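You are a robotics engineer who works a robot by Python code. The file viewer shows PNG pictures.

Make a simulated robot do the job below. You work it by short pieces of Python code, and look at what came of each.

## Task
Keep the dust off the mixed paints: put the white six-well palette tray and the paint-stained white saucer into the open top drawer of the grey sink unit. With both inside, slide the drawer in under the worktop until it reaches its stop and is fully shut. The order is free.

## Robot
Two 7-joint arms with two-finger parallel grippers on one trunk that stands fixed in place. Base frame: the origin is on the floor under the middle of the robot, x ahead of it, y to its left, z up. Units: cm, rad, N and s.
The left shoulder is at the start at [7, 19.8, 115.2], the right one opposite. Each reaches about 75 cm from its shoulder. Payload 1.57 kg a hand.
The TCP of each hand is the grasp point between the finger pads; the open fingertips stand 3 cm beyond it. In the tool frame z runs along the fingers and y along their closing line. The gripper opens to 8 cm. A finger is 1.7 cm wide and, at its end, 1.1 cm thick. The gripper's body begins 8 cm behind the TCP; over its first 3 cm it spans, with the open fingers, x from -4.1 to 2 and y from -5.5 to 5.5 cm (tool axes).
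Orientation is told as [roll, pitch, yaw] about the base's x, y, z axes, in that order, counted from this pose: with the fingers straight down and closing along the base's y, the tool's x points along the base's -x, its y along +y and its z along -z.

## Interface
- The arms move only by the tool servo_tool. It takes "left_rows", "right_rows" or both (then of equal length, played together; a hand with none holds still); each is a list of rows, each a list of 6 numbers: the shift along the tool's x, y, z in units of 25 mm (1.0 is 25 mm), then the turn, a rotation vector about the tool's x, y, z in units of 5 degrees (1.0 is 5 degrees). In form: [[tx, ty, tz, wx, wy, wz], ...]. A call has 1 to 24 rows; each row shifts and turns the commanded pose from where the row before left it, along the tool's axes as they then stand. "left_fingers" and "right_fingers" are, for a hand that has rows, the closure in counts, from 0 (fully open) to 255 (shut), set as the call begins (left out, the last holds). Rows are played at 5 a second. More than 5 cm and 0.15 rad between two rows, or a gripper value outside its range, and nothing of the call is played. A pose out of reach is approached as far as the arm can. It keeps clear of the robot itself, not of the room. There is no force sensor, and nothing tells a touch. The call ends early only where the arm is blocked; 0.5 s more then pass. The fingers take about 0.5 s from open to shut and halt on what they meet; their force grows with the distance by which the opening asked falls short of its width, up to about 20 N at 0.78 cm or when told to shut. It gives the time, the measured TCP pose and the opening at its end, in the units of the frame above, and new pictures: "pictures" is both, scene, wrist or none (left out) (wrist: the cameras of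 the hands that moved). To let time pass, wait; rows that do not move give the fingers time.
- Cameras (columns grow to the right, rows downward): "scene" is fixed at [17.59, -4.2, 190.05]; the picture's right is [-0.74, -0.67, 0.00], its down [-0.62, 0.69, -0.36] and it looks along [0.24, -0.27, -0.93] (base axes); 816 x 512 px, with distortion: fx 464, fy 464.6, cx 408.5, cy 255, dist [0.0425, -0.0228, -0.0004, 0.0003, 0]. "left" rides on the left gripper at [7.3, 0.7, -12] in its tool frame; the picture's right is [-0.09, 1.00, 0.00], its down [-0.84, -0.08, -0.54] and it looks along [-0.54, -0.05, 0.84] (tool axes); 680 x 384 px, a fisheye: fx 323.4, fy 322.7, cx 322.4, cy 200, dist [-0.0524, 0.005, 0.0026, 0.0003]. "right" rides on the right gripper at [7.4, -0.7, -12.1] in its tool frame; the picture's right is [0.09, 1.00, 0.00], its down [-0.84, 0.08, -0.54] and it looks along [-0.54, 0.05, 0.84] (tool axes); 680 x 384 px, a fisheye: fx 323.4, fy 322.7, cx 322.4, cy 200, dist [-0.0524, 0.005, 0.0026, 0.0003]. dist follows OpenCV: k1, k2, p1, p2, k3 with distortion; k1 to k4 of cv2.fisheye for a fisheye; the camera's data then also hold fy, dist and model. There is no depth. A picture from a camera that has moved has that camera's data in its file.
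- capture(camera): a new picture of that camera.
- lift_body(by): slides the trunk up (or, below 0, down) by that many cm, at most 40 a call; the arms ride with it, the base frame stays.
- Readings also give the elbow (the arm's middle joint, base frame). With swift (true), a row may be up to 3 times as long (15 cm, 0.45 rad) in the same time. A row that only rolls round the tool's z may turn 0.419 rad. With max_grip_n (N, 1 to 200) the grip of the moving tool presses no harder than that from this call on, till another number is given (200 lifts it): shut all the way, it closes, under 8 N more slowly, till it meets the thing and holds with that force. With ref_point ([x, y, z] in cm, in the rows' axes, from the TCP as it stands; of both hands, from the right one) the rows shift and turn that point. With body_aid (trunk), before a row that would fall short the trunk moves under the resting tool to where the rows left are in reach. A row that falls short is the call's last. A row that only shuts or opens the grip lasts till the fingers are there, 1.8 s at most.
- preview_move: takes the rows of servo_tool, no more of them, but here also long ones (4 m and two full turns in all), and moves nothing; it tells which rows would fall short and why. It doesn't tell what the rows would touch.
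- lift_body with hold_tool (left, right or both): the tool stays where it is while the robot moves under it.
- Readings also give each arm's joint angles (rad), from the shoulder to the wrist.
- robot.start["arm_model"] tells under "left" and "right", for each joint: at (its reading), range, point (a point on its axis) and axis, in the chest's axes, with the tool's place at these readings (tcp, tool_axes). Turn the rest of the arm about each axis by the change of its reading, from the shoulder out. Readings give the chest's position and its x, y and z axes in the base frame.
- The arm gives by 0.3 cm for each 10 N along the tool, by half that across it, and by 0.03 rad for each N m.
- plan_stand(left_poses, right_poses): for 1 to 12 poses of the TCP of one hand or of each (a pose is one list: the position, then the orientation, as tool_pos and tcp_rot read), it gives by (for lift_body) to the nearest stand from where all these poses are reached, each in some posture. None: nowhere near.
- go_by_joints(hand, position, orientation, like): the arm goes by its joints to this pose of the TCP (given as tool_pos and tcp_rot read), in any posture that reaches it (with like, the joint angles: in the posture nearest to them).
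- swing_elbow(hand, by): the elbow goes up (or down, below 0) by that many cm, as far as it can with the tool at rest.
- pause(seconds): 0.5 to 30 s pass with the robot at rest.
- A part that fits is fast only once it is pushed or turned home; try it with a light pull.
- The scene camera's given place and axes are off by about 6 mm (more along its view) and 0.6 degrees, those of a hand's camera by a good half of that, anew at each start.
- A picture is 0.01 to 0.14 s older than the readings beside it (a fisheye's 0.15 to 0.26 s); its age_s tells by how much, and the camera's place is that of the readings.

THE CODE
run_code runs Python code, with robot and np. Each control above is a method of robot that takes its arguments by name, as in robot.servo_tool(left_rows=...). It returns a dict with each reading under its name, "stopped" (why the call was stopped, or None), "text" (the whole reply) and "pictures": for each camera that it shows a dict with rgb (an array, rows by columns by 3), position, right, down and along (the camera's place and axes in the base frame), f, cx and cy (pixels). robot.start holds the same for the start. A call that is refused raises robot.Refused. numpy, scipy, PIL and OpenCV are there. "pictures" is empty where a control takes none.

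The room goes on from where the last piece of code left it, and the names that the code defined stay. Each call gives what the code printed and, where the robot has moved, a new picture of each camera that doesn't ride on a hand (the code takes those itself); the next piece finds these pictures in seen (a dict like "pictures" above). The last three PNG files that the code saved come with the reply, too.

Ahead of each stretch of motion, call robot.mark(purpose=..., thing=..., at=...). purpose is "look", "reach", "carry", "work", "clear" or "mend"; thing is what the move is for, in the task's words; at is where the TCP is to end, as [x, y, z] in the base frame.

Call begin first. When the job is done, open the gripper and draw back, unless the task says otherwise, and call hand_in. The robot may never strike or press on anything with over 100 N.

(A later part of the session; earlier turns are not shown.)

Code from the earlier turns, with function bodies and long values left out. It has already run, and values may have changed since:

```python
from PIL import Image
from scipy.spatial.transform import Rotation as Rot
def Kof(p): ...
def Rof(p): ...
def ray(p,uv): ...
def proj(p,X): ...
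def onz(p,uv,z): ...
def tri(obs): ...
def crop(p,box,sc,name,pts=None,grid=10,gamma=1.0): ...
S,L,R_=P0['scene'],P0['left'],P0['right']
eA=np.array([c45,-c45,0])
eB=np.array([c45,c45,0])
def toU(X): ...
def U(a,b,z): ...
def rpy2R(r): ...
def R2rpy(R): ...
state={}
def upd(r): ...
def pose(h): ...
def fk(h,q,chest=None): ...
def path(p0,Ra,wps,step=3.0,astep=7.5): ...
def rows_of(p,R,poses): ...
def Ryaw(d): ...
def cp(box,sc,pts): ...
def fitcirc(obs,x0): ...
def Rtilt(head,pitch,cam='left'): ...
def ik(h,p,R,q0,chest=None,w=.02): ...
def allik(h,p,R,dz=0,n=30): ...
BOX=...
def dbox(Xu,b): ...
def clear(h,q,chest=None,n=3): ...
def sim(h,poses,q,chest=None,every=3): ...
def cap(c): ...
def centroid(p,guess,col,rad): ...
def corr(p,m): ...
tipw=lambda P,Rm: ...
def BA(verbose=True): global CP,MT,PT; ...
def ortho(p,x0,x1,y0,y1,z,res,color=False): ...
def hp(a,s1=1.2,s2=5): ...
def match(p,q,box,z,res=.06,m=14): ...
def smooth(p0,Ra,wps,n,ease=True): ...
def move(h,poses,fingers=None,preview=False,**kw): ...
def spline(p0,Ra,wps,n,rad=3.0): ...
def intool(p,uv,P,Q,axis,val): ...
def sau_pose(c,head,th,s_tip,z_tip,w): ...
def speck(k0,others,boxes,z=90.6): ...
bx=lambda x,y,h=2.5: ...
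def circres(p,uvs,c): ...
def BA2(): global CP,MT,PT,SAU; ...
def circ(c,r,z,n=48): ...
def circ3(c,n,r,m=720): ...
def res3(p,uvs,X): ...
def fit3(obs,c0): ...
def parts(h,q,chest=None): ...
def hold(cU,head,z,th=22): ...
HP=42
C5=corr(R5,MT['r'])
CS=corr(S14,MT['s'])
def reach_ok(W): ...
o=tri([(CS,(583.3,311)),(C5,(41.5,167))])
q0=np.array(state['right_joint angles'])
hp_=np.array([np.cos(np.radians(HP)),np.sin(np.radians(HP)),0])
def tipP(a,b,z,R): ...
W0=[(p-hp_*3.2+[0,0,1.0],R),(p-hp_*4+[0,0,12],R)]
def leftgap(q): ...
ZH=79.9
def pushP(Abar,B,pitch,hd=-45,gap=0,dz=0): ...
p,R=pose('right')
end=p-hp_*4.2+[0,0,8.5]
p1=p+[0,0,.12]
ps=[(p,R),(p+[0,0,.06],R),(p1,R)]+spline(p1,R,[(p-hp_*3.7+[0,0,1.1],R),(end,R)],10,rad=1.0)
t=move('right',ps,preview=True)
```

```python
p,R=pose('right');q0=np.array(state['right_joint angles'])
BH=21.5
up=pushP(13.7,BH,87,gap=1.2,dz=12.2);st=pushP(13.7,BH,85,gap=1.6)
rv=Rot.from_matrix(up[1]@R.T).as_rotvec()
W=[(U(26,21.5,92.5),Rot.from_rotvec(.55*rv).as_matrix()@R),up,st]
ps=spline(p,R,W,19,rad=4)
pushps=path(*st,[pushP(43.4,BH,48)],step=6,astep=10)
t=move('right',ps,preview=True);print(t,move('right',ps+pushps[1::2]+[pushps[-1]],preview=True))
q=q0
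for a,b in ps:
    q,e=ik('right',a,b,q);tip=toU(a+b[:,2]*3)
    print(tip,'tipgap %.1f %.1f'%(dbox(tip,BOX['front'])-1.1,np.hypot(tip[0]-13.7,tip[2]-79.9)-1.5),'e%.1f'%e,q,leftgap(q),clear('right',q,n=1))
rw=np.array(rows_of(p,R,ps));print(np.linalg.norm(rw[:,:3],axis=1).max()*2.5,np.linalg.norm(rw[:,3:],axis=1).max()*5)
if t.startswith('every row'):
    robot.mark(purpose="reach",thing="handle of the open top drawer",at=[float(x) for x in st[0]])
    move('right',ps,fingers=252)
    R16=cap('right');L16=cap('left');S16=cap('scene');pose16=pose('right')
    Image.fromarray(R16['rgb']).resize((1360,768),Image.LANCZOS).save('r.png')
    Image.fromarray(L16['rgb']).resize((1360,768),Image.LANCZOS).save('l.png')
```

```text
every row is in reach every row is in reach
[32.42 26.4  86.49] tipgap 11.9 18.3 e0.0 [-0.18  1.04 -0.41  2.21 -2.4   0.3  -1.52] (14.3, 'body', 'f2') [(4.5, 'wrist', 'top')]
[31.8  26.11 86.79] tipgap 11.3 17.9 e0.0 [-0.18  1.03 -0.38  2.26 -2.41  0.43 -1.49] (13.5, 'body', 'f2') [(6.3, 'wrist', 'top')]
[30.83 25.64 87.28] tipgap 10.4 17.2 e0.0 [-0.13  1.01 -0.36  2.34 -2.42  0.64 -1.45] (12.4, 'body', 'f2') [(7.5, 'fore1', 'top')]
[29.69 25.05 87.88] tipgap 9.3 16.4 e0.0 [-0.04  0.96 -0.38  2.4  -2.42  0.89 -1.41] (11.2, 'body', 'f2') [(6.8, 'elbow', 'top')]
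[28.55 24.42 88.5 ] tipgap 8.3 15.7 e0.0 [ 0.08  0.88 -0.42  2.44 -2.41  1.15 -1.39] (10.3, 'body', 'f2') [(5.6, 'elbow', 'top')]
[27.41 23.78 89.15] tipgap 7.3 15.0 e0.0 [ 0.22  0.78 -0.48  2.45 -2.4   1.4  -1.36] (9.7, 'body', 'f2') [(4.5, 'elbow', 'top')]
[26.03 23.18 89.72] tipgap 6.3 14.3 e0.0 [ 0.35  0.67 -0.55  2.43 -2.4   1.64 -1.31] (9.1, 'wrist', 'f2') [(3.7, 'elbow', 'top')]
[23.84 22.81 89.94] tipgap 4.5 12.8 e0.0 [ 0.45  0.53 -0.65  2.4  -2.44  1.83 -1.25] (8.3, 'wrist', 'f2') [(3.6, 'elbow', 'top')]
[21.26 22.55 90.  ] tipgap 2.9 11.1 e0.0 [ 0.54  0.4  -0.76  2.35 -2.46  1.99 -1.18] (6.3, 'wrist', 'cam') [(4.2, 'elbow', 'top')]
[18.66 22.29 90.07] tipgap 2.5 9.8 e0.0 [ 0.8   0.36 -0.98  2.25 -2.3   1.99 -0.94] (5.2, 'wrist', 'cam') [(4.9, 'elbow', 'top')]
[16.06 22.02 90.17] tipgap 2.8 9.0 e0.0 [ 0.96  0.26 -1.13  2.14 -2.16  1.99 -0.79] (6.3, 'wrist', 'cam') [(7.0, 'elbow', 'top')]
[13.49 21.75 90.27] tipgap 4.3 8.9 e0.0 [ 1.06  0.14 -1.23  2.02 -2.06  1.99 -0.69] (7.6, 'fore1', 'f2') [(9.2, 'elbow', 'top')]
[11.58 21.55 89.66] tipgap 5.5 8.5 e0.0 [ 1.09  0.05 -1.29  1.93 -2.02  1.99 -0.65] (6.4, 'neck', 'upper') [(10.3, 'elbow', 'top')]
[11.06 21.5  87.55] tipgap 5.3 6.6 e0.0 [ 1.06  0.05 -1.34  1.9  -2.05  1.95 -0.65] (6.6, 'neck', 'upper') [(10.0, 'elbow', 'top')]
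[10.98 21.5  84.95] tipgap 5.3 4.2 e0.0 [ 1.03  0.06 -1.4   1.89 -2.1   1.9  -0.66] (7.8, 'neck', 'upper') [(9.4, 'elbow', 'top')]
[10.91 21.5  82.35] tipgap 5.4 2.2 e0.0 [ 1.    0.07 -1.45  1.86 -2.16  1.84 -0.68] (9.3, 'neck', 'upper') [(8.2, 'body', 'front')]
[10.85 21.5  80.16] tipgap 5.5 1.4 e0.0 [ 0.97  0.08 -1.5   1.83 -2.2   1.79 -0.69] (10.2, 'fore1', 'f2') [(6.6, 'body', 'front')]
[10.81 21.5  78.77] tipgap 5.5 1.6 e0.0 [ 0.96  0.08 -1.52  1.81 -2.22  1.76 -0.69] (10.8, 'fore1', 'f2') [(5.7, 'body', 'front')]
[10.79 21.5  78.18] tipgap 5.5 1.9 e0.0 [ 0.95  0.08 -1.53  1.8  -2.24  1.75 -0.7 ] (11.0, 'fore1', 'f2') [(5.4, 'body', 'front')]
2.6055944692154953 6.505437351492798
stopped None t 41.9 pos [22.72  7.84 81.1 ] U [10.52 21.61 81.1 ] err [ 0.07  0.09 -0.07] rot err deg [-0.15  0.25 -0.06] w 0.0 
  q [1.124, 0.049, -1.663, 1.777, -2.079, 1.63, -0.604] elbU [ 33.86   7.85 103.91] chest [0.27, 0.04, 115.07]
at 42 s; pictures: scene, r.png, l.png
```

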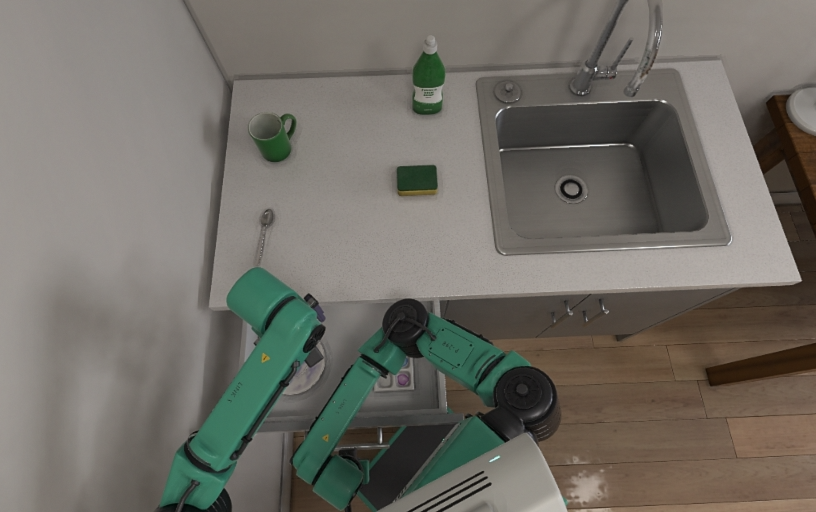

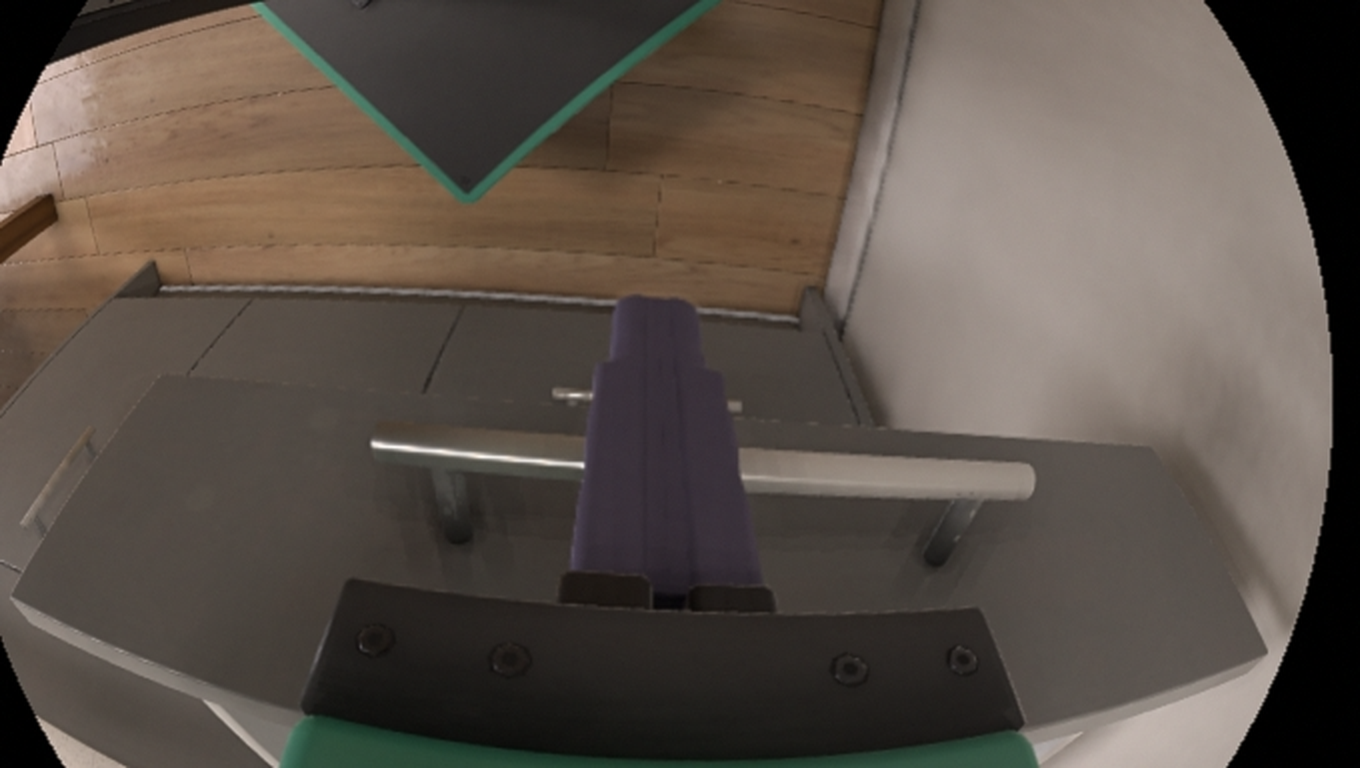

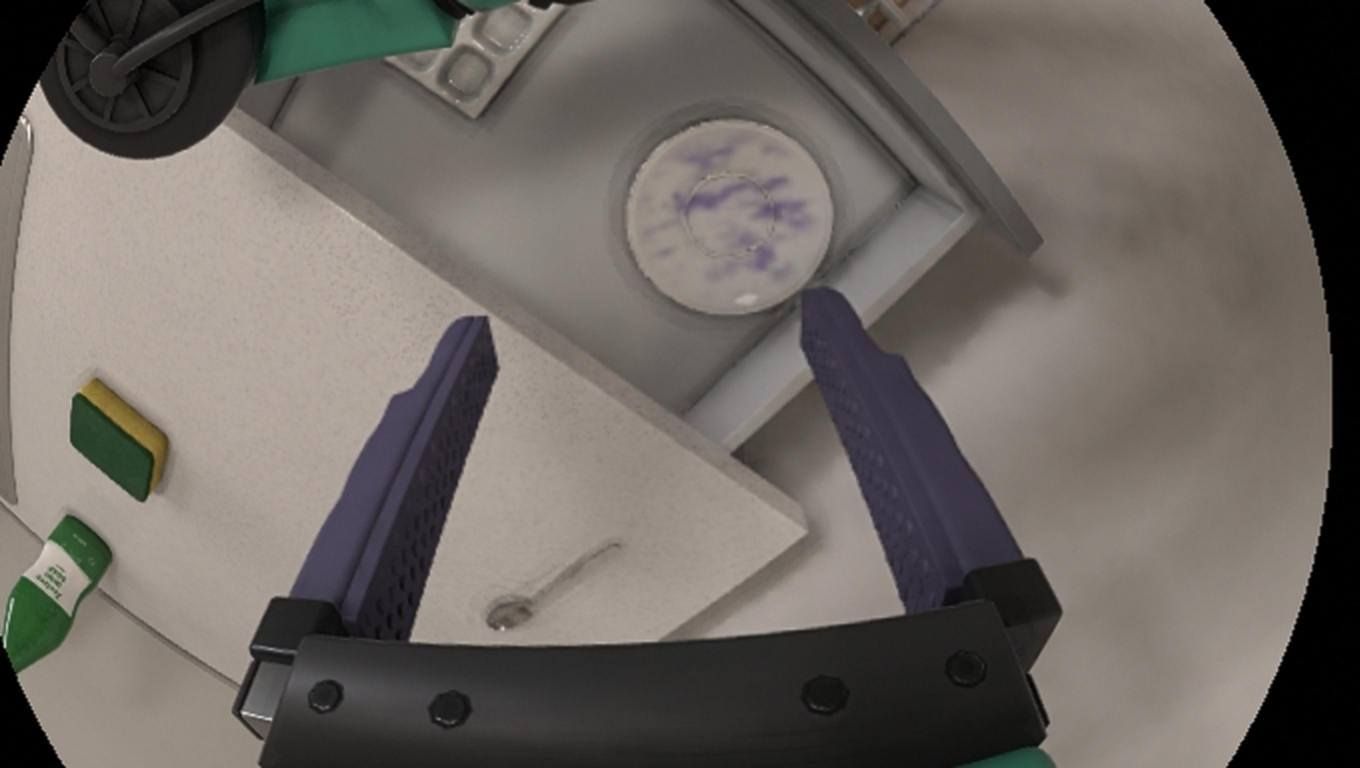

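```python
C16=corr(R16,MT['r']);CL16=corr(L16,MT['l']);CR0=corr(R_,MT['r'])
for n,o in {'barR':[(C16,(186,221.5)),(CP['S'],(389,445.5)),(CR0,(498.5,65))],'barL':[(C16,(516,241)),(CP['S'],(296,450.5)),(CR0,(534.5,149))],
 'frontTopL':[(C16,(633.5,326)),(CP['L'],(521.5,120)),(CR0,(553,224))]}.items():
    X,e=tri(o);print(n,toU(X),e)
def onA(p,uv,A):
    d=ray(p,uv);return toU(p['position']+d*((A-p['position']@eA)/(d@eA)))
print('front corners on A=17.6',[onA(C16,uv,17.6) for uv in[(6,300),(80,187.5),(576,223.5),(633.5,326),(229,266),(467.5,277)]])
p,R=pose('right');q=np.array(state['right_joint angles'])
BOXall=dict(BOX)
for k in('front','wallR','wallL','wallF','handle','palette','floor'): BOX.pop(k)
ps=spline(p,R,[pushP(13.7,BH,84),pushP(41.3,BH,48)],22,rad=1)
print(move('right',ps,preview=True),move('right',ps+[pushP(44.2,BH,48)],preview=True))
for a,b in ps[::2]+[ps[-1],pushP(43.6,BH,48)]:
    q,e=ik('right',a,b,q);print(toU(a),'e%.1f'%e,q,leftgap(q),clear('right',q,n=2))
```

```text
barR [13.76 14.   80.18] [array([ 0.6, -2.5]), array([ 0.6, -1.3]), array([1.2, 0.3])]
barL [13.82 34.43 79.94] [array([-0.7, -2. ]), array([ 0.1, -1.4]), array([ 1. , -0.1])]
frontTopL [17.75 49.87 87.06] [array([-1. , -0.3]), array([-0.2,  0.1]), array([0.6, 0.2])]
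front corners on A=17.6 [array([17.6 , -1.09, 87.36]), array([17.6 , -1.42, 73.49]), array([17.6 , 49.91, 73.16]), array([17.6 , 49.76, 87.18]), array([17.6 , 16.1 , 80.07]), array([17.6 , 32.21, 79.98])]
every row is in reach every row is in reach
[10.87 21.59 81.11] e0.0 [ 1.13  0.07 -1.66  1.78 -2.08  1.63 -0.62] (8.4, 'fore1', 'f2') [(10.2, 'elbow', 'top'), (11.2, 'upper', 'top')]
[12.94 21.5  81.11] e0.0 [ 1.15  0.11 -1.67  1.8  -2.08  1.63 -0.64] (8.0, 'fore1', 'f2') [(10.1, 'elbow', 'top'), (11.1, 'upper', 'top')]
[15.93 21.5  80.98] e0.0 [ 1.19  0.16 -1.69  1.82 -2.1   1.65 -0.66] (7.5, 'fore1', 'f2') [(10.3, 'elbow', 'top'), (11.3, 'upper', 'top')]
[18.93 21.5  80.85] e0.0 [ 1.22  0.2  -1.71  1.82 -2.12  1.66 -0.69] (7.3, 'fore1', 'f2') [(10.6, 'elbow', 'top'), (11.6, 'upper', 'top')]
[21.92 21.5  80.72] e0.0 [ 1.26  0.25 -1.74  1.83 -2.15  1.67 -0.72] (6.8, 'fore', 'f2') [(11.1, 'elbow', 'top'), (12.1, 'upper', 'top')]
[24.91 21.5  80.59] e0.0 [ 1.29  0.29 -1.76  1.82 -2.18  1.68 -0.75] (6.3, 'fore', 'f2') [(11.5, 'elbow', 'top'), (12.5, 'upper', 'top')]
[27.91 21.5  80.46] e0.0 [ 1.32  0.32 -1.8   1.82 -2.22  1.68 -0.78] (5.9, 'fore', 'f2') [(12.0, 'elbow', 'top'), (12.7, 'fore1', 'top')]
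[30.9  21.5  80.33] e0.0 [ 1.34  0.35 -1.83  1.8  -2.26  1.67 -0.81] (5.4, 'fore', 'f2') [(12.4, 'elbow', 'top'), (12.5, 'fore1', 'top')]
[33.9 21.5 80.2] e0.0 [ 1.37  0.38 -1.86  1.78 -2.31  1.66 -0.83] (5.1, 'fore', 'f2') [(11.5, 'body', 'top'), (12.3, 'fore1', 'top')]
[36.89 21.5  80.07] e0.0 [ 1.38  0.41 -1.9   1.75 -2.36  1.65 -0.86] (4.8, 'fore', 'f2') [(9.1, 'body', 'top'), (11.7, 'neck', 'top')]
[38.95 21.5  79.98] e0.0 [ 1.4   0.42 -1.92  1.73 -2.39  1.64 -0.87] (4.8, 'fore', 'f2') [(7.4, 'body', 'top'), (10.1, 'body', 'cab')]
[39.29 21.5  79.97] e0.0 [ 1.4   0.42 -1.93  1.72 -2.4   1.63 -0.87] (4.8, 'fore', 'f2') [(7.2, 'body', 'top'), (9.9, 'body', 'cab')]
[41.59 21.5  79.97] e0.0 [ 1.41  0.47 -1.93  1.7  -2.4   1.58 -0.92] (4.3, 'fore', 'f2') [(4.9, 'body', 'top'), (7.6, 'body', 'cab')]
at 42 s; pictures: scene
```

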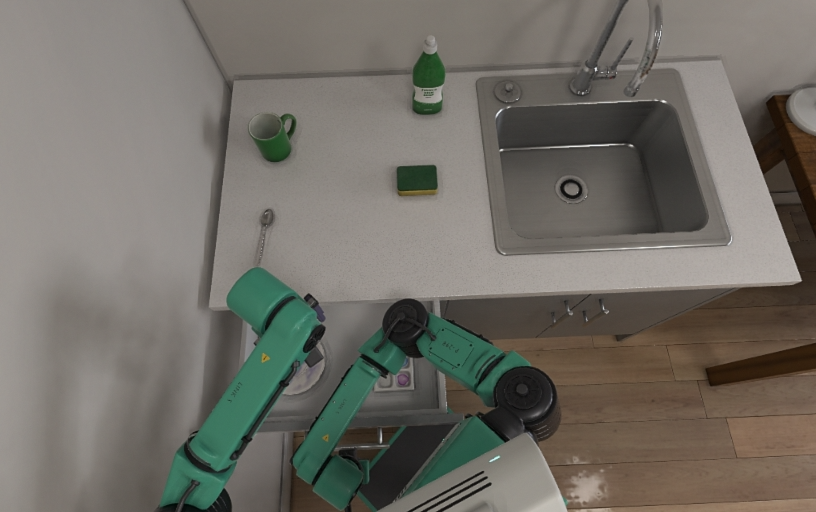

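```python
ZH=80.05;PF=51
p,R=pose('right')
robot.mark(purpose="work",thing="slide the top drawer in to its stop",at=[float(x) for x in pushP(43.6,BH,PF)[0]])
ps=spline(p,R,[pushP(13.8,BH,84),pushP(42.3,BH,PF)],24,rad=1)
t=move('right',ps,preview=True);print(t,move('right',ps[1::2]+[pushP(44.6,BH,PF)],preview=True))
if t.startswith('every row'):
    move('right',ps)
    R17=cap('right');L17=cap('left');S17=cap('scene');pose17=pose('right')
    Image.fromarray(R17['rgb']).resize((1360,768),Image.LANCZOS).save('r.png')
    Image.fromarray(L17['rgb']).resize((1360,768),Image.LANCZOS).save('l.png')
```

```text
every row is in reach every row is in reach
stopped None t 47.0 pos [ 43.81 -13.3   80.29] U [40.38 21.57 80.29] err [ 0.12 -0.01  0.06] rot err deg [ 0.34 -0.04  0.18] w 0.0 
  q [1.417, 0.482, -1.906, 1.742, -2.361, 1.583, -0.925] elbU [ 41.68   0.49 110.47] chest [0.3, 0.03, 115.08]
at 47 s; pictures: scene, r.png, l.png
```

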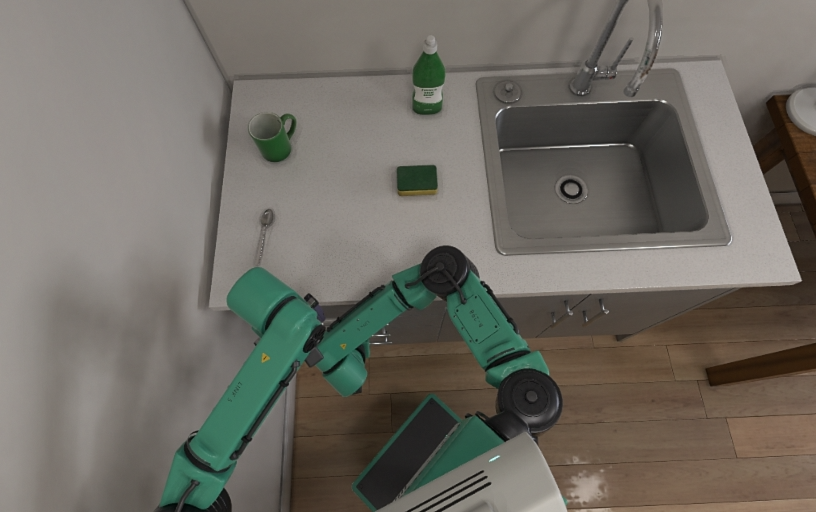

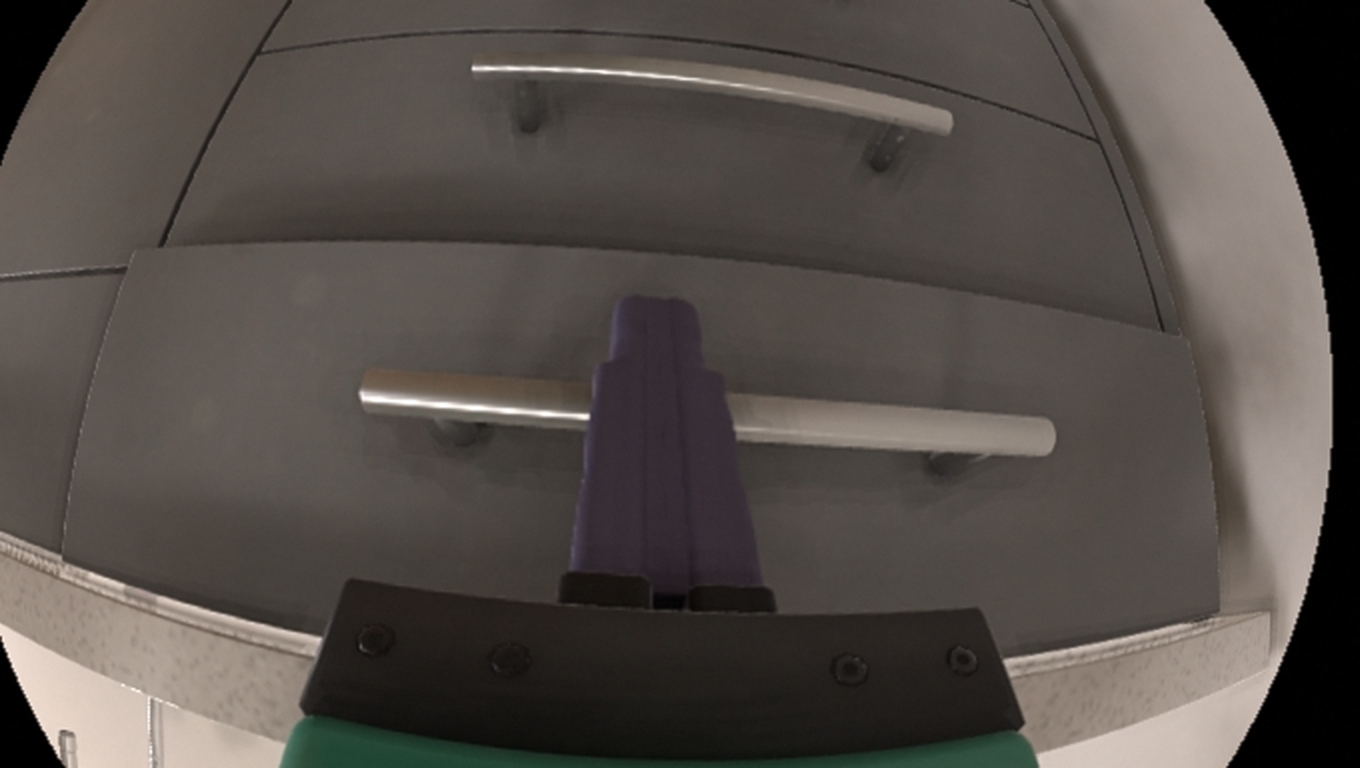

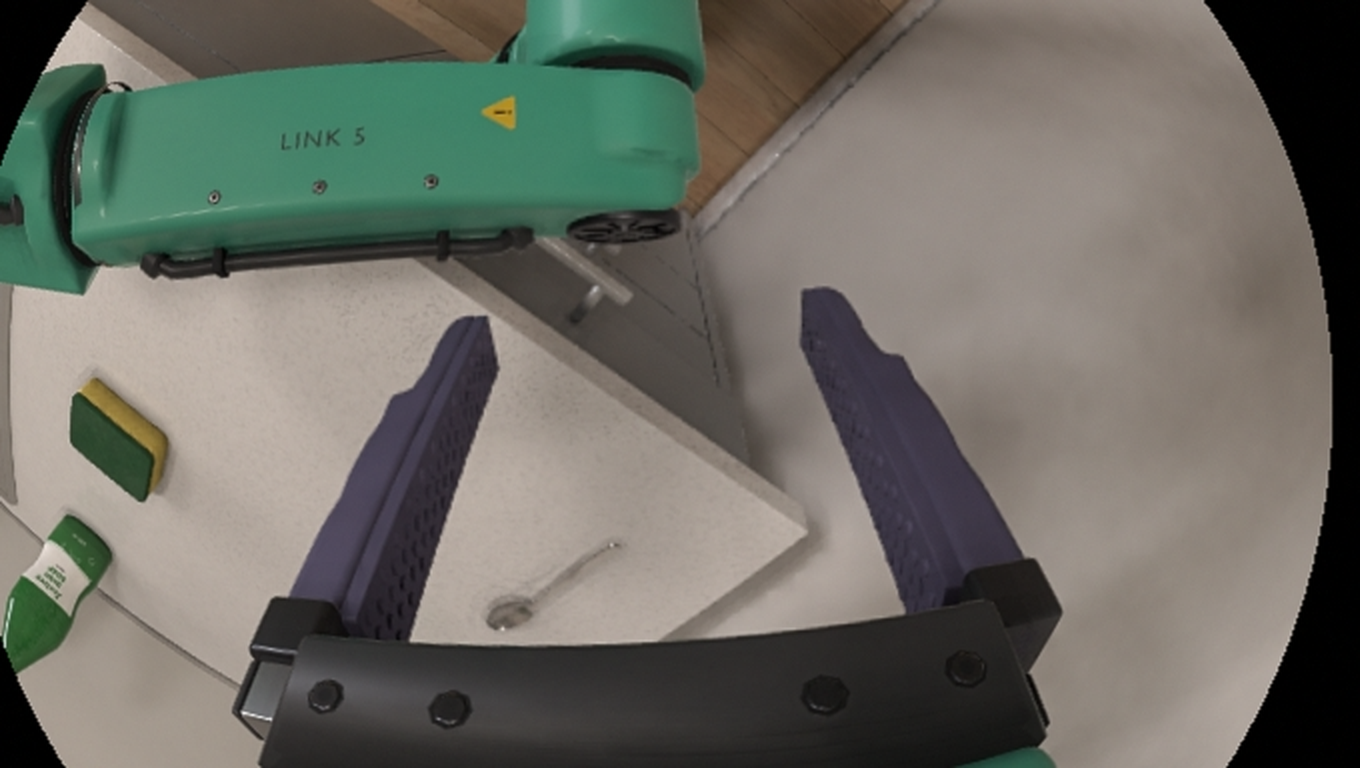

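```python
C17=corr(R17,MT['r'])
crop(R17,(20,90,130,190),10,'a.png',gamma=.7,grid=5)
crop(R17,(530,120,640,220),10,'b.png',gamma=.7,grid=5)
for A in(45.5,46,46.5,47,47.5):
    print(A,'top front corners',onA(C17,(66,124.7),A),onA(C17,(594.5,169),A),'| seams',onA(C17,(81,121),A),onA(C17,(62,134.7),A),onA(C17,(581,165),A))
```

```text
45.5 top front corners [45.5  -1.27 73.87] [45.5  49.07 73.52] | seams [45.5   0.67 73.6 ] [45.5  -1.3  74.87] [45.5  46.51 73.46]
46 top front corners [46.   -1.85 73.57] [46.   49.82 73.21] | seams [46.    0.15 73.29] [46.   -1.88 74.6 ] [46.   47.19 73.15]
46.5 top front corners [46.5  -2.43 73.27] [46.5  50.57 72.89] | seams [46.5  -0.38 72.98] [46.5  -2.46 74.32] [46.5  47.88 72.83]
47 top front corners [47.   -3.   72.97] [47.   51.33 72.58] | seams [47.   -0.91 72.67] [47.   -3.04 74.05] [47.   48.57 72.52]
47.5 top front corners [47.5  -3.58 72.67] [47.5  52.08 72.27] | seams [47.5  -1.43 72.36] [47.5  -3.62 73.77] [47.5  49.25 72.21]
at 47 s; pictures: a.png, b.png
```

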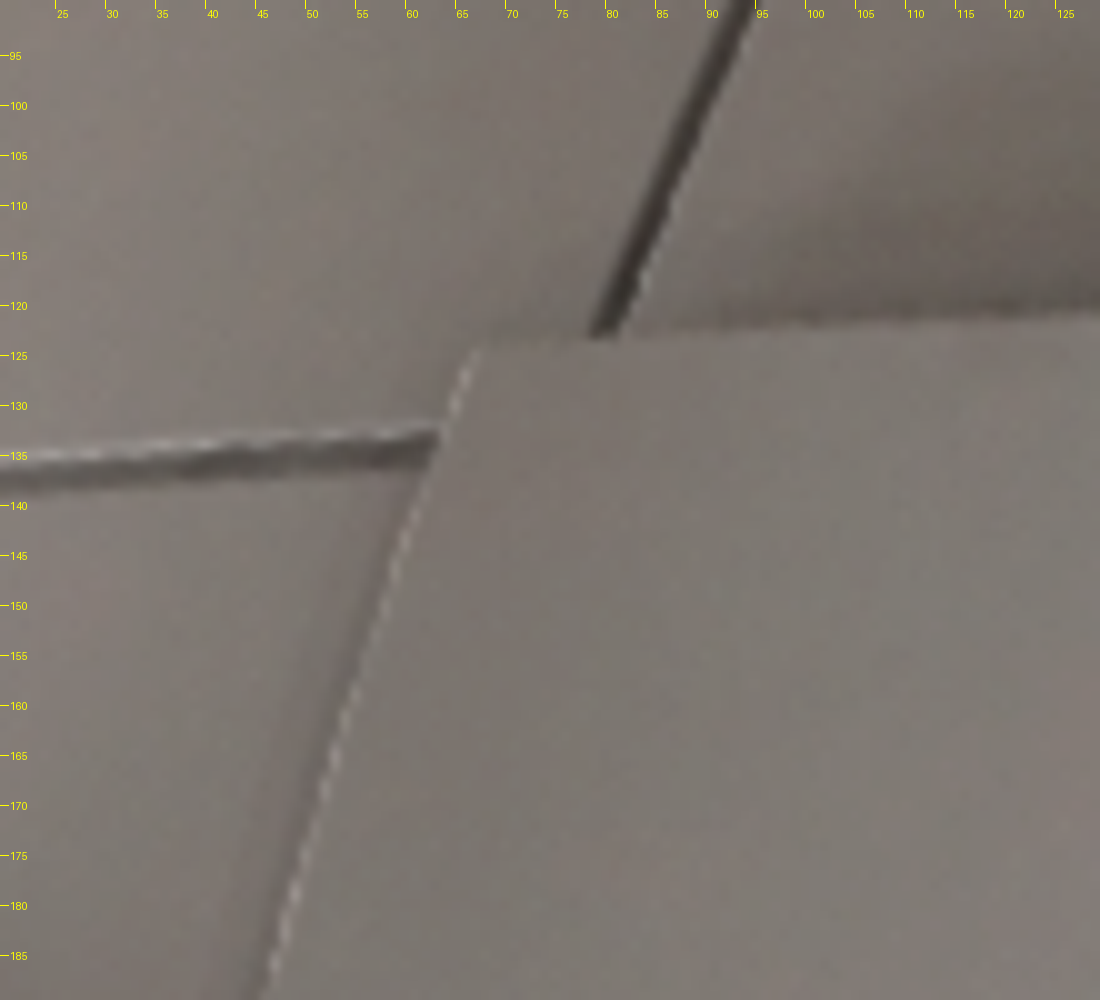

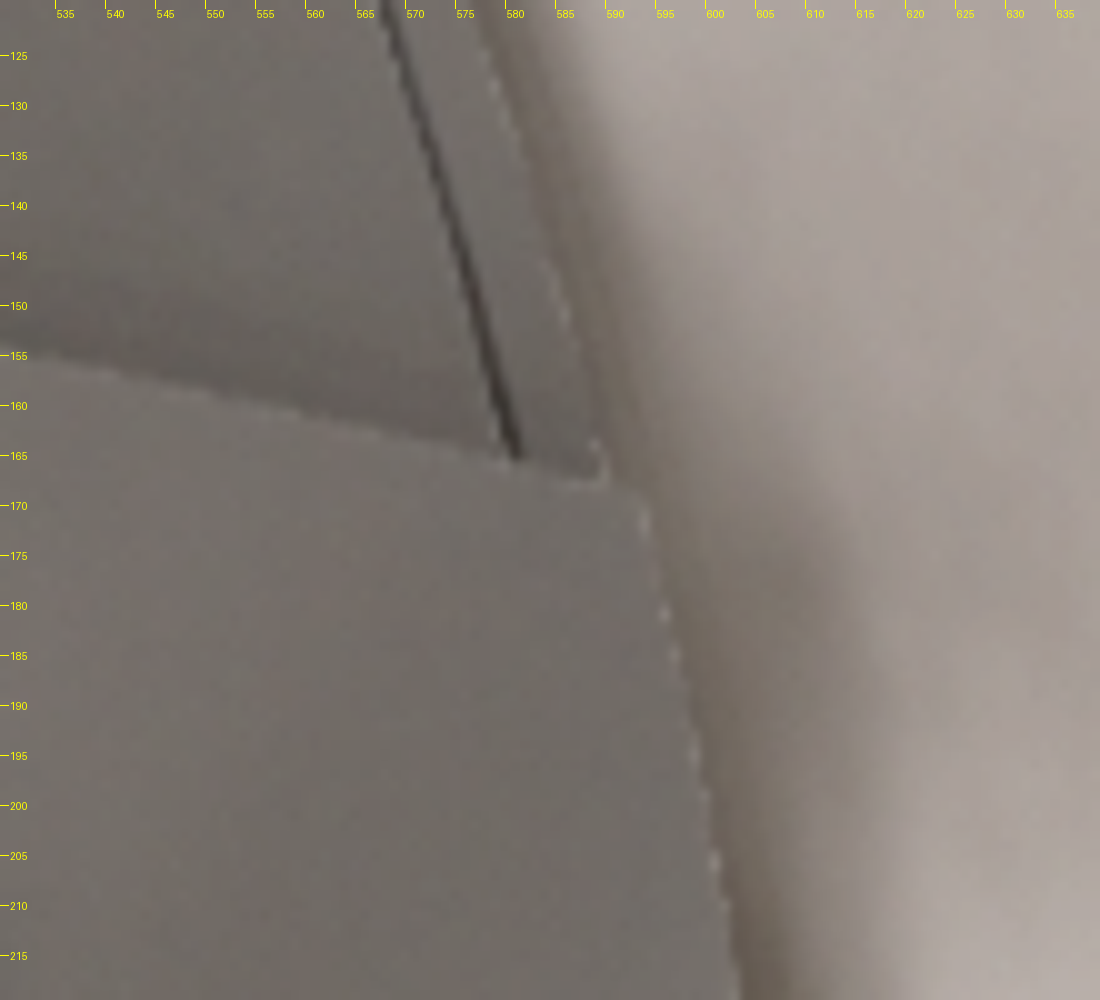

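```python
p,R=pose('right')
tg=p+eA*2.3
robot.mark(purpose="work",thing="slide the top drawer in to its stop",at=[float(x) for x in tg])
ps=[(p+eA*d,R) for d in(.5,1.1,1.6,1.95,2.15,2.3)]
t=move('right',ps,preview=True);print(t)
if t.startswith('every row'):
    move('right',ps)
    R18=cap('right');pose18=pose('right');C18=corr(R18,MT['r'])
    Image.fromarray(R18['rgb']).resize((1360,768),Image.LANCZOS).save('r.png')
    crop(R18,(20,90,130,190),8,'a.png',gamma=.7,grid=5)
    crop(R18,(530,120,640,220),8,'b.png',gamma=.7,grid=5)
```

```text
every row is in reach
stopped None t 48.4 pos [ 44.97 -14.54  80.22] U [42.08 21.52 80.22] err [-0.47  0.39 -0.07] rot err deg [0.32 0.32 0.06] w 0.0 
  q [1.429, 0.522, -1.909, 1.719, -2.358, 1.532, -0.974] elbU [ 42.03  -0.48 110.85] chest [0.18, -0.01, 115.1]
at 48 s; pictures: scene, r.png, a.png, b.png
```

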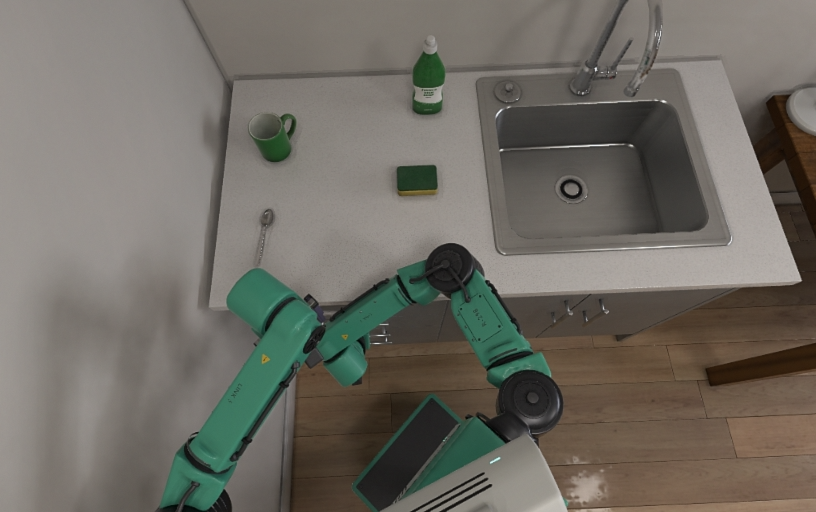

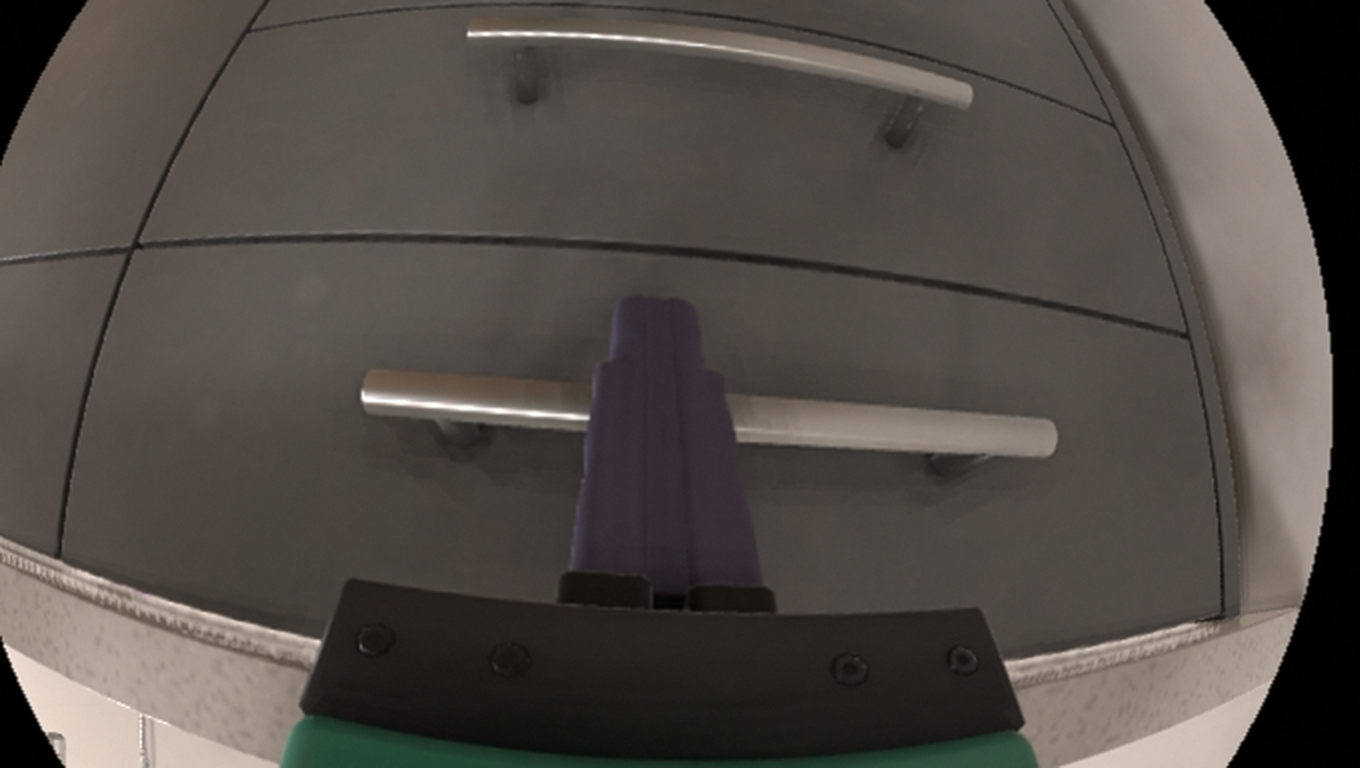

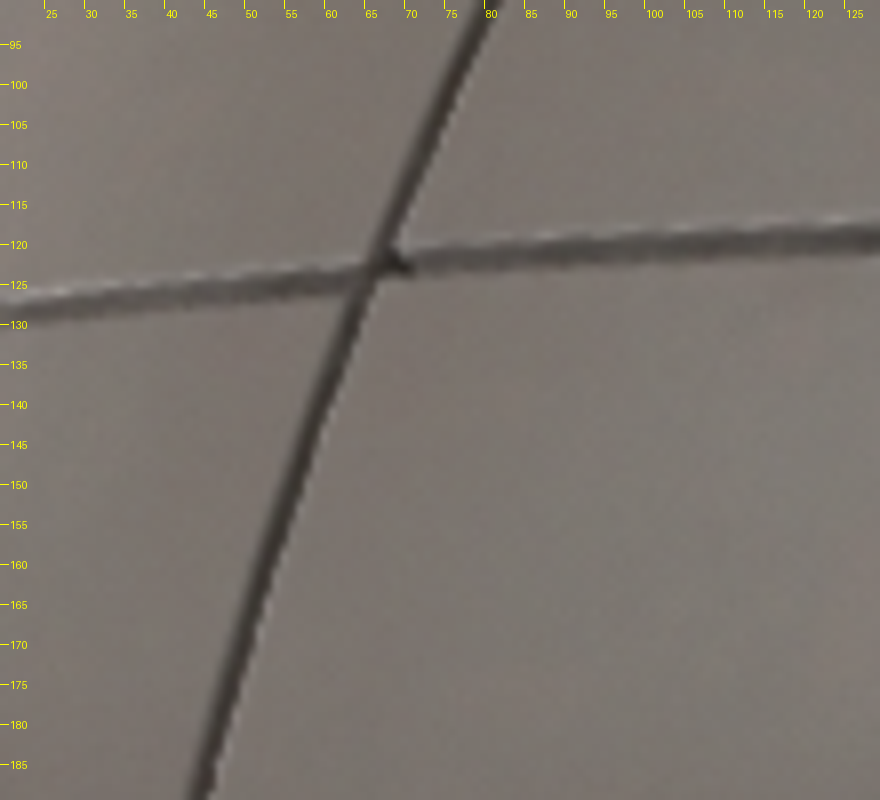

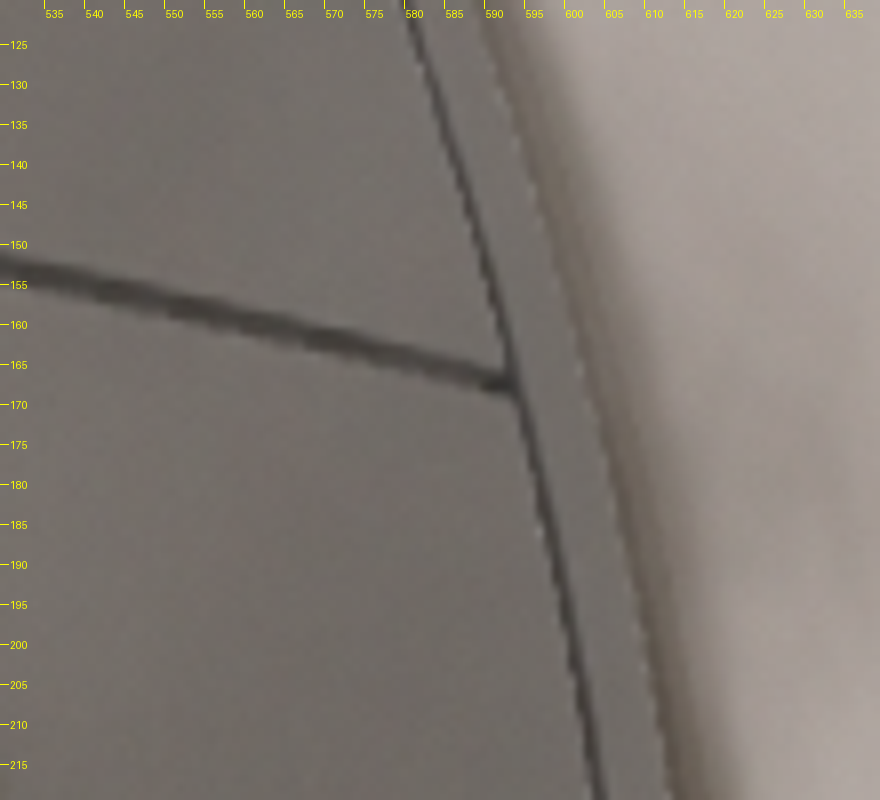

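```python
p,R=pose('right')
end=p-eA*13-eB*1.5+[0,0,1.0]
robot.mark(purpose="clear",thing="handle of the shut top drawer",at=[float(x) for x in end])
ps=smooth(p,R,[(end,R)],8)
t=move('right',ps,preview=True);print(t)
if t.startswith('every row'):
    move('right',ps,fingers=0)
    R19=cap('right');L19=cap('left');S19=cap('scene')
    Image.fromarray(R19['rgb']).resize((1360,768),Image.LANCZOS).save('r.png')
    a=Image.new('RGB',(1100,550));a.paste(crop(R19,(100,120,210,230),5,None,gamma=.7),(0,0));a.paste(crop(R19,(470,150,580,260),5,None,gamma=.7),(550,0));a.save('a.png')
    d=np.abs(S19['rgb'].astype(int)-S['rgb'].astype(int)).mean(-1)
    Image.fromarray(np.clip(d*5,0,255).astype(np.uint8)).save('b.png')
```

```text
every row is in reach
stopped None t 51.1 pos [35.04 -6.85 80.98] U [29.62 19.93 80.98] err [ 0.32 -0.44 -0.24] rot err deg [-0.59 -0.46 -0.24] w 8.01 
  q [1.386, 0.23, -1.932, 1.845, -2.279, 1.792, -0.632] elbU [ 38.47   5.89 109.67] chest [0.18, 0.08, 115.16]
at 51 s; pictures: scene, r.png, a.png, b.png
```

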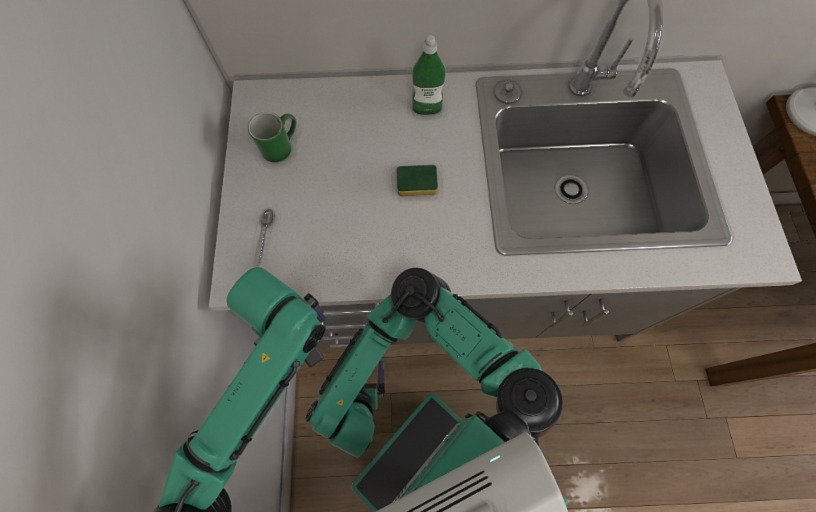

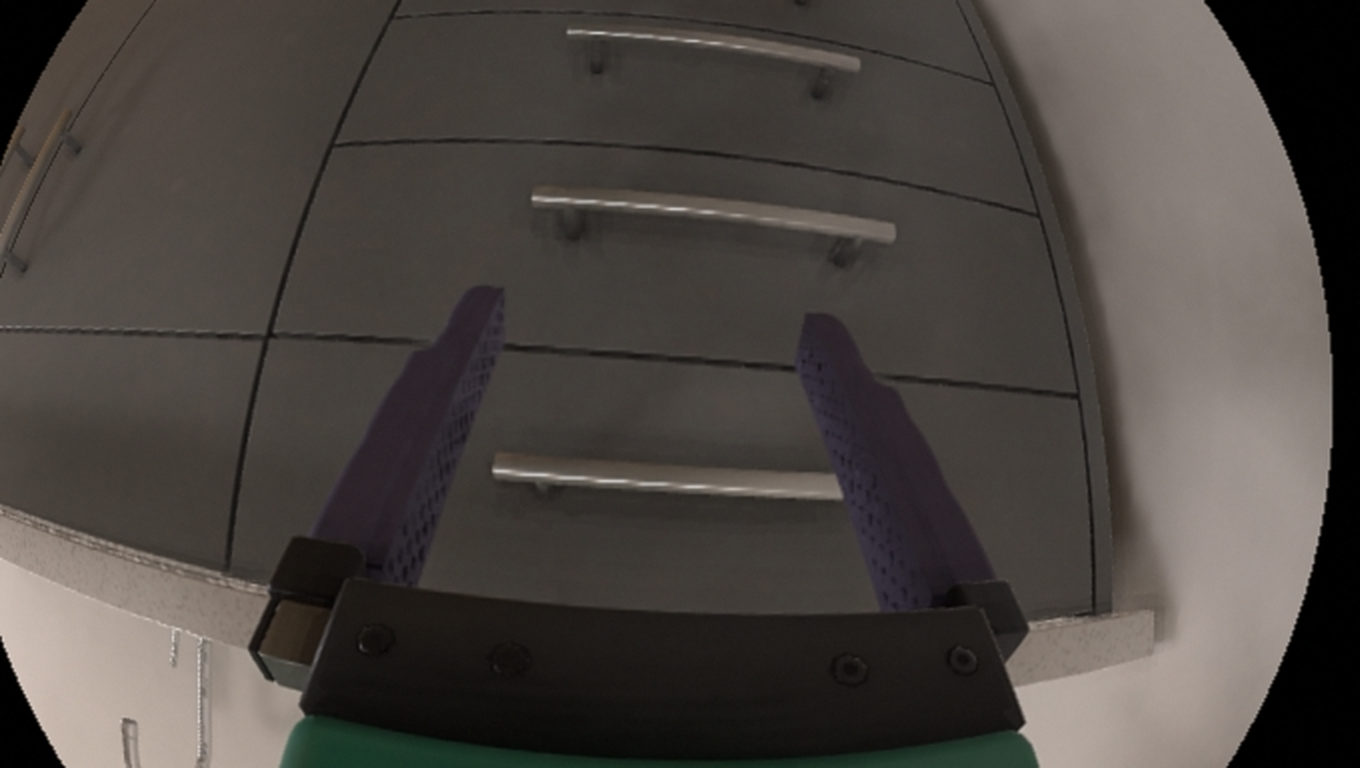

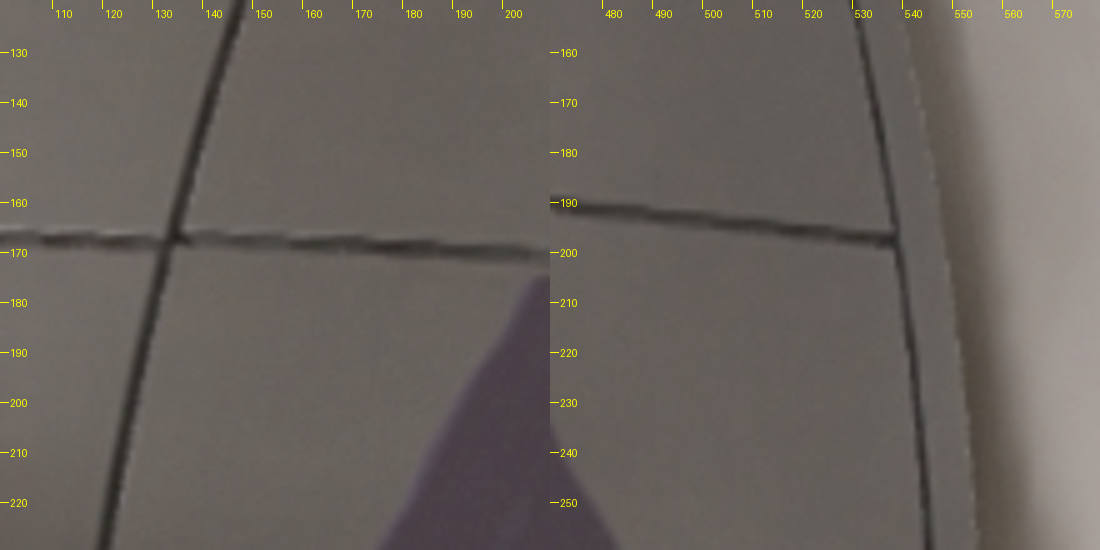

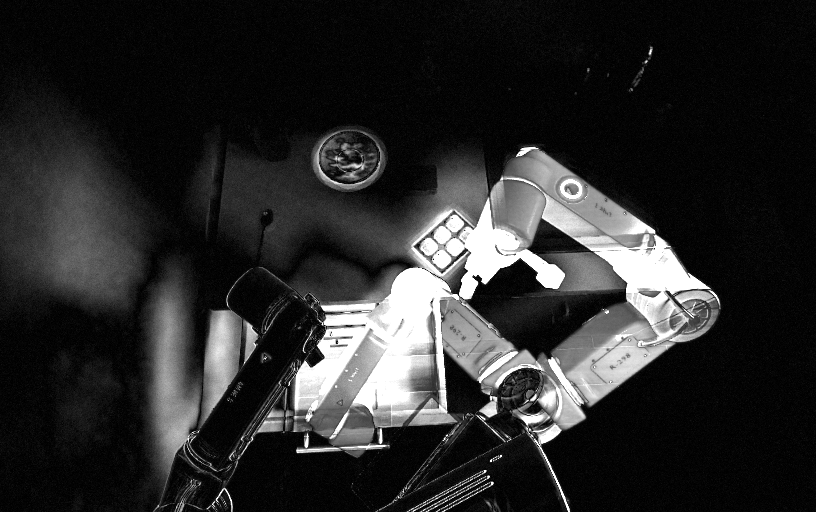

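Request:
hand_in()

```text
Handed in.
```

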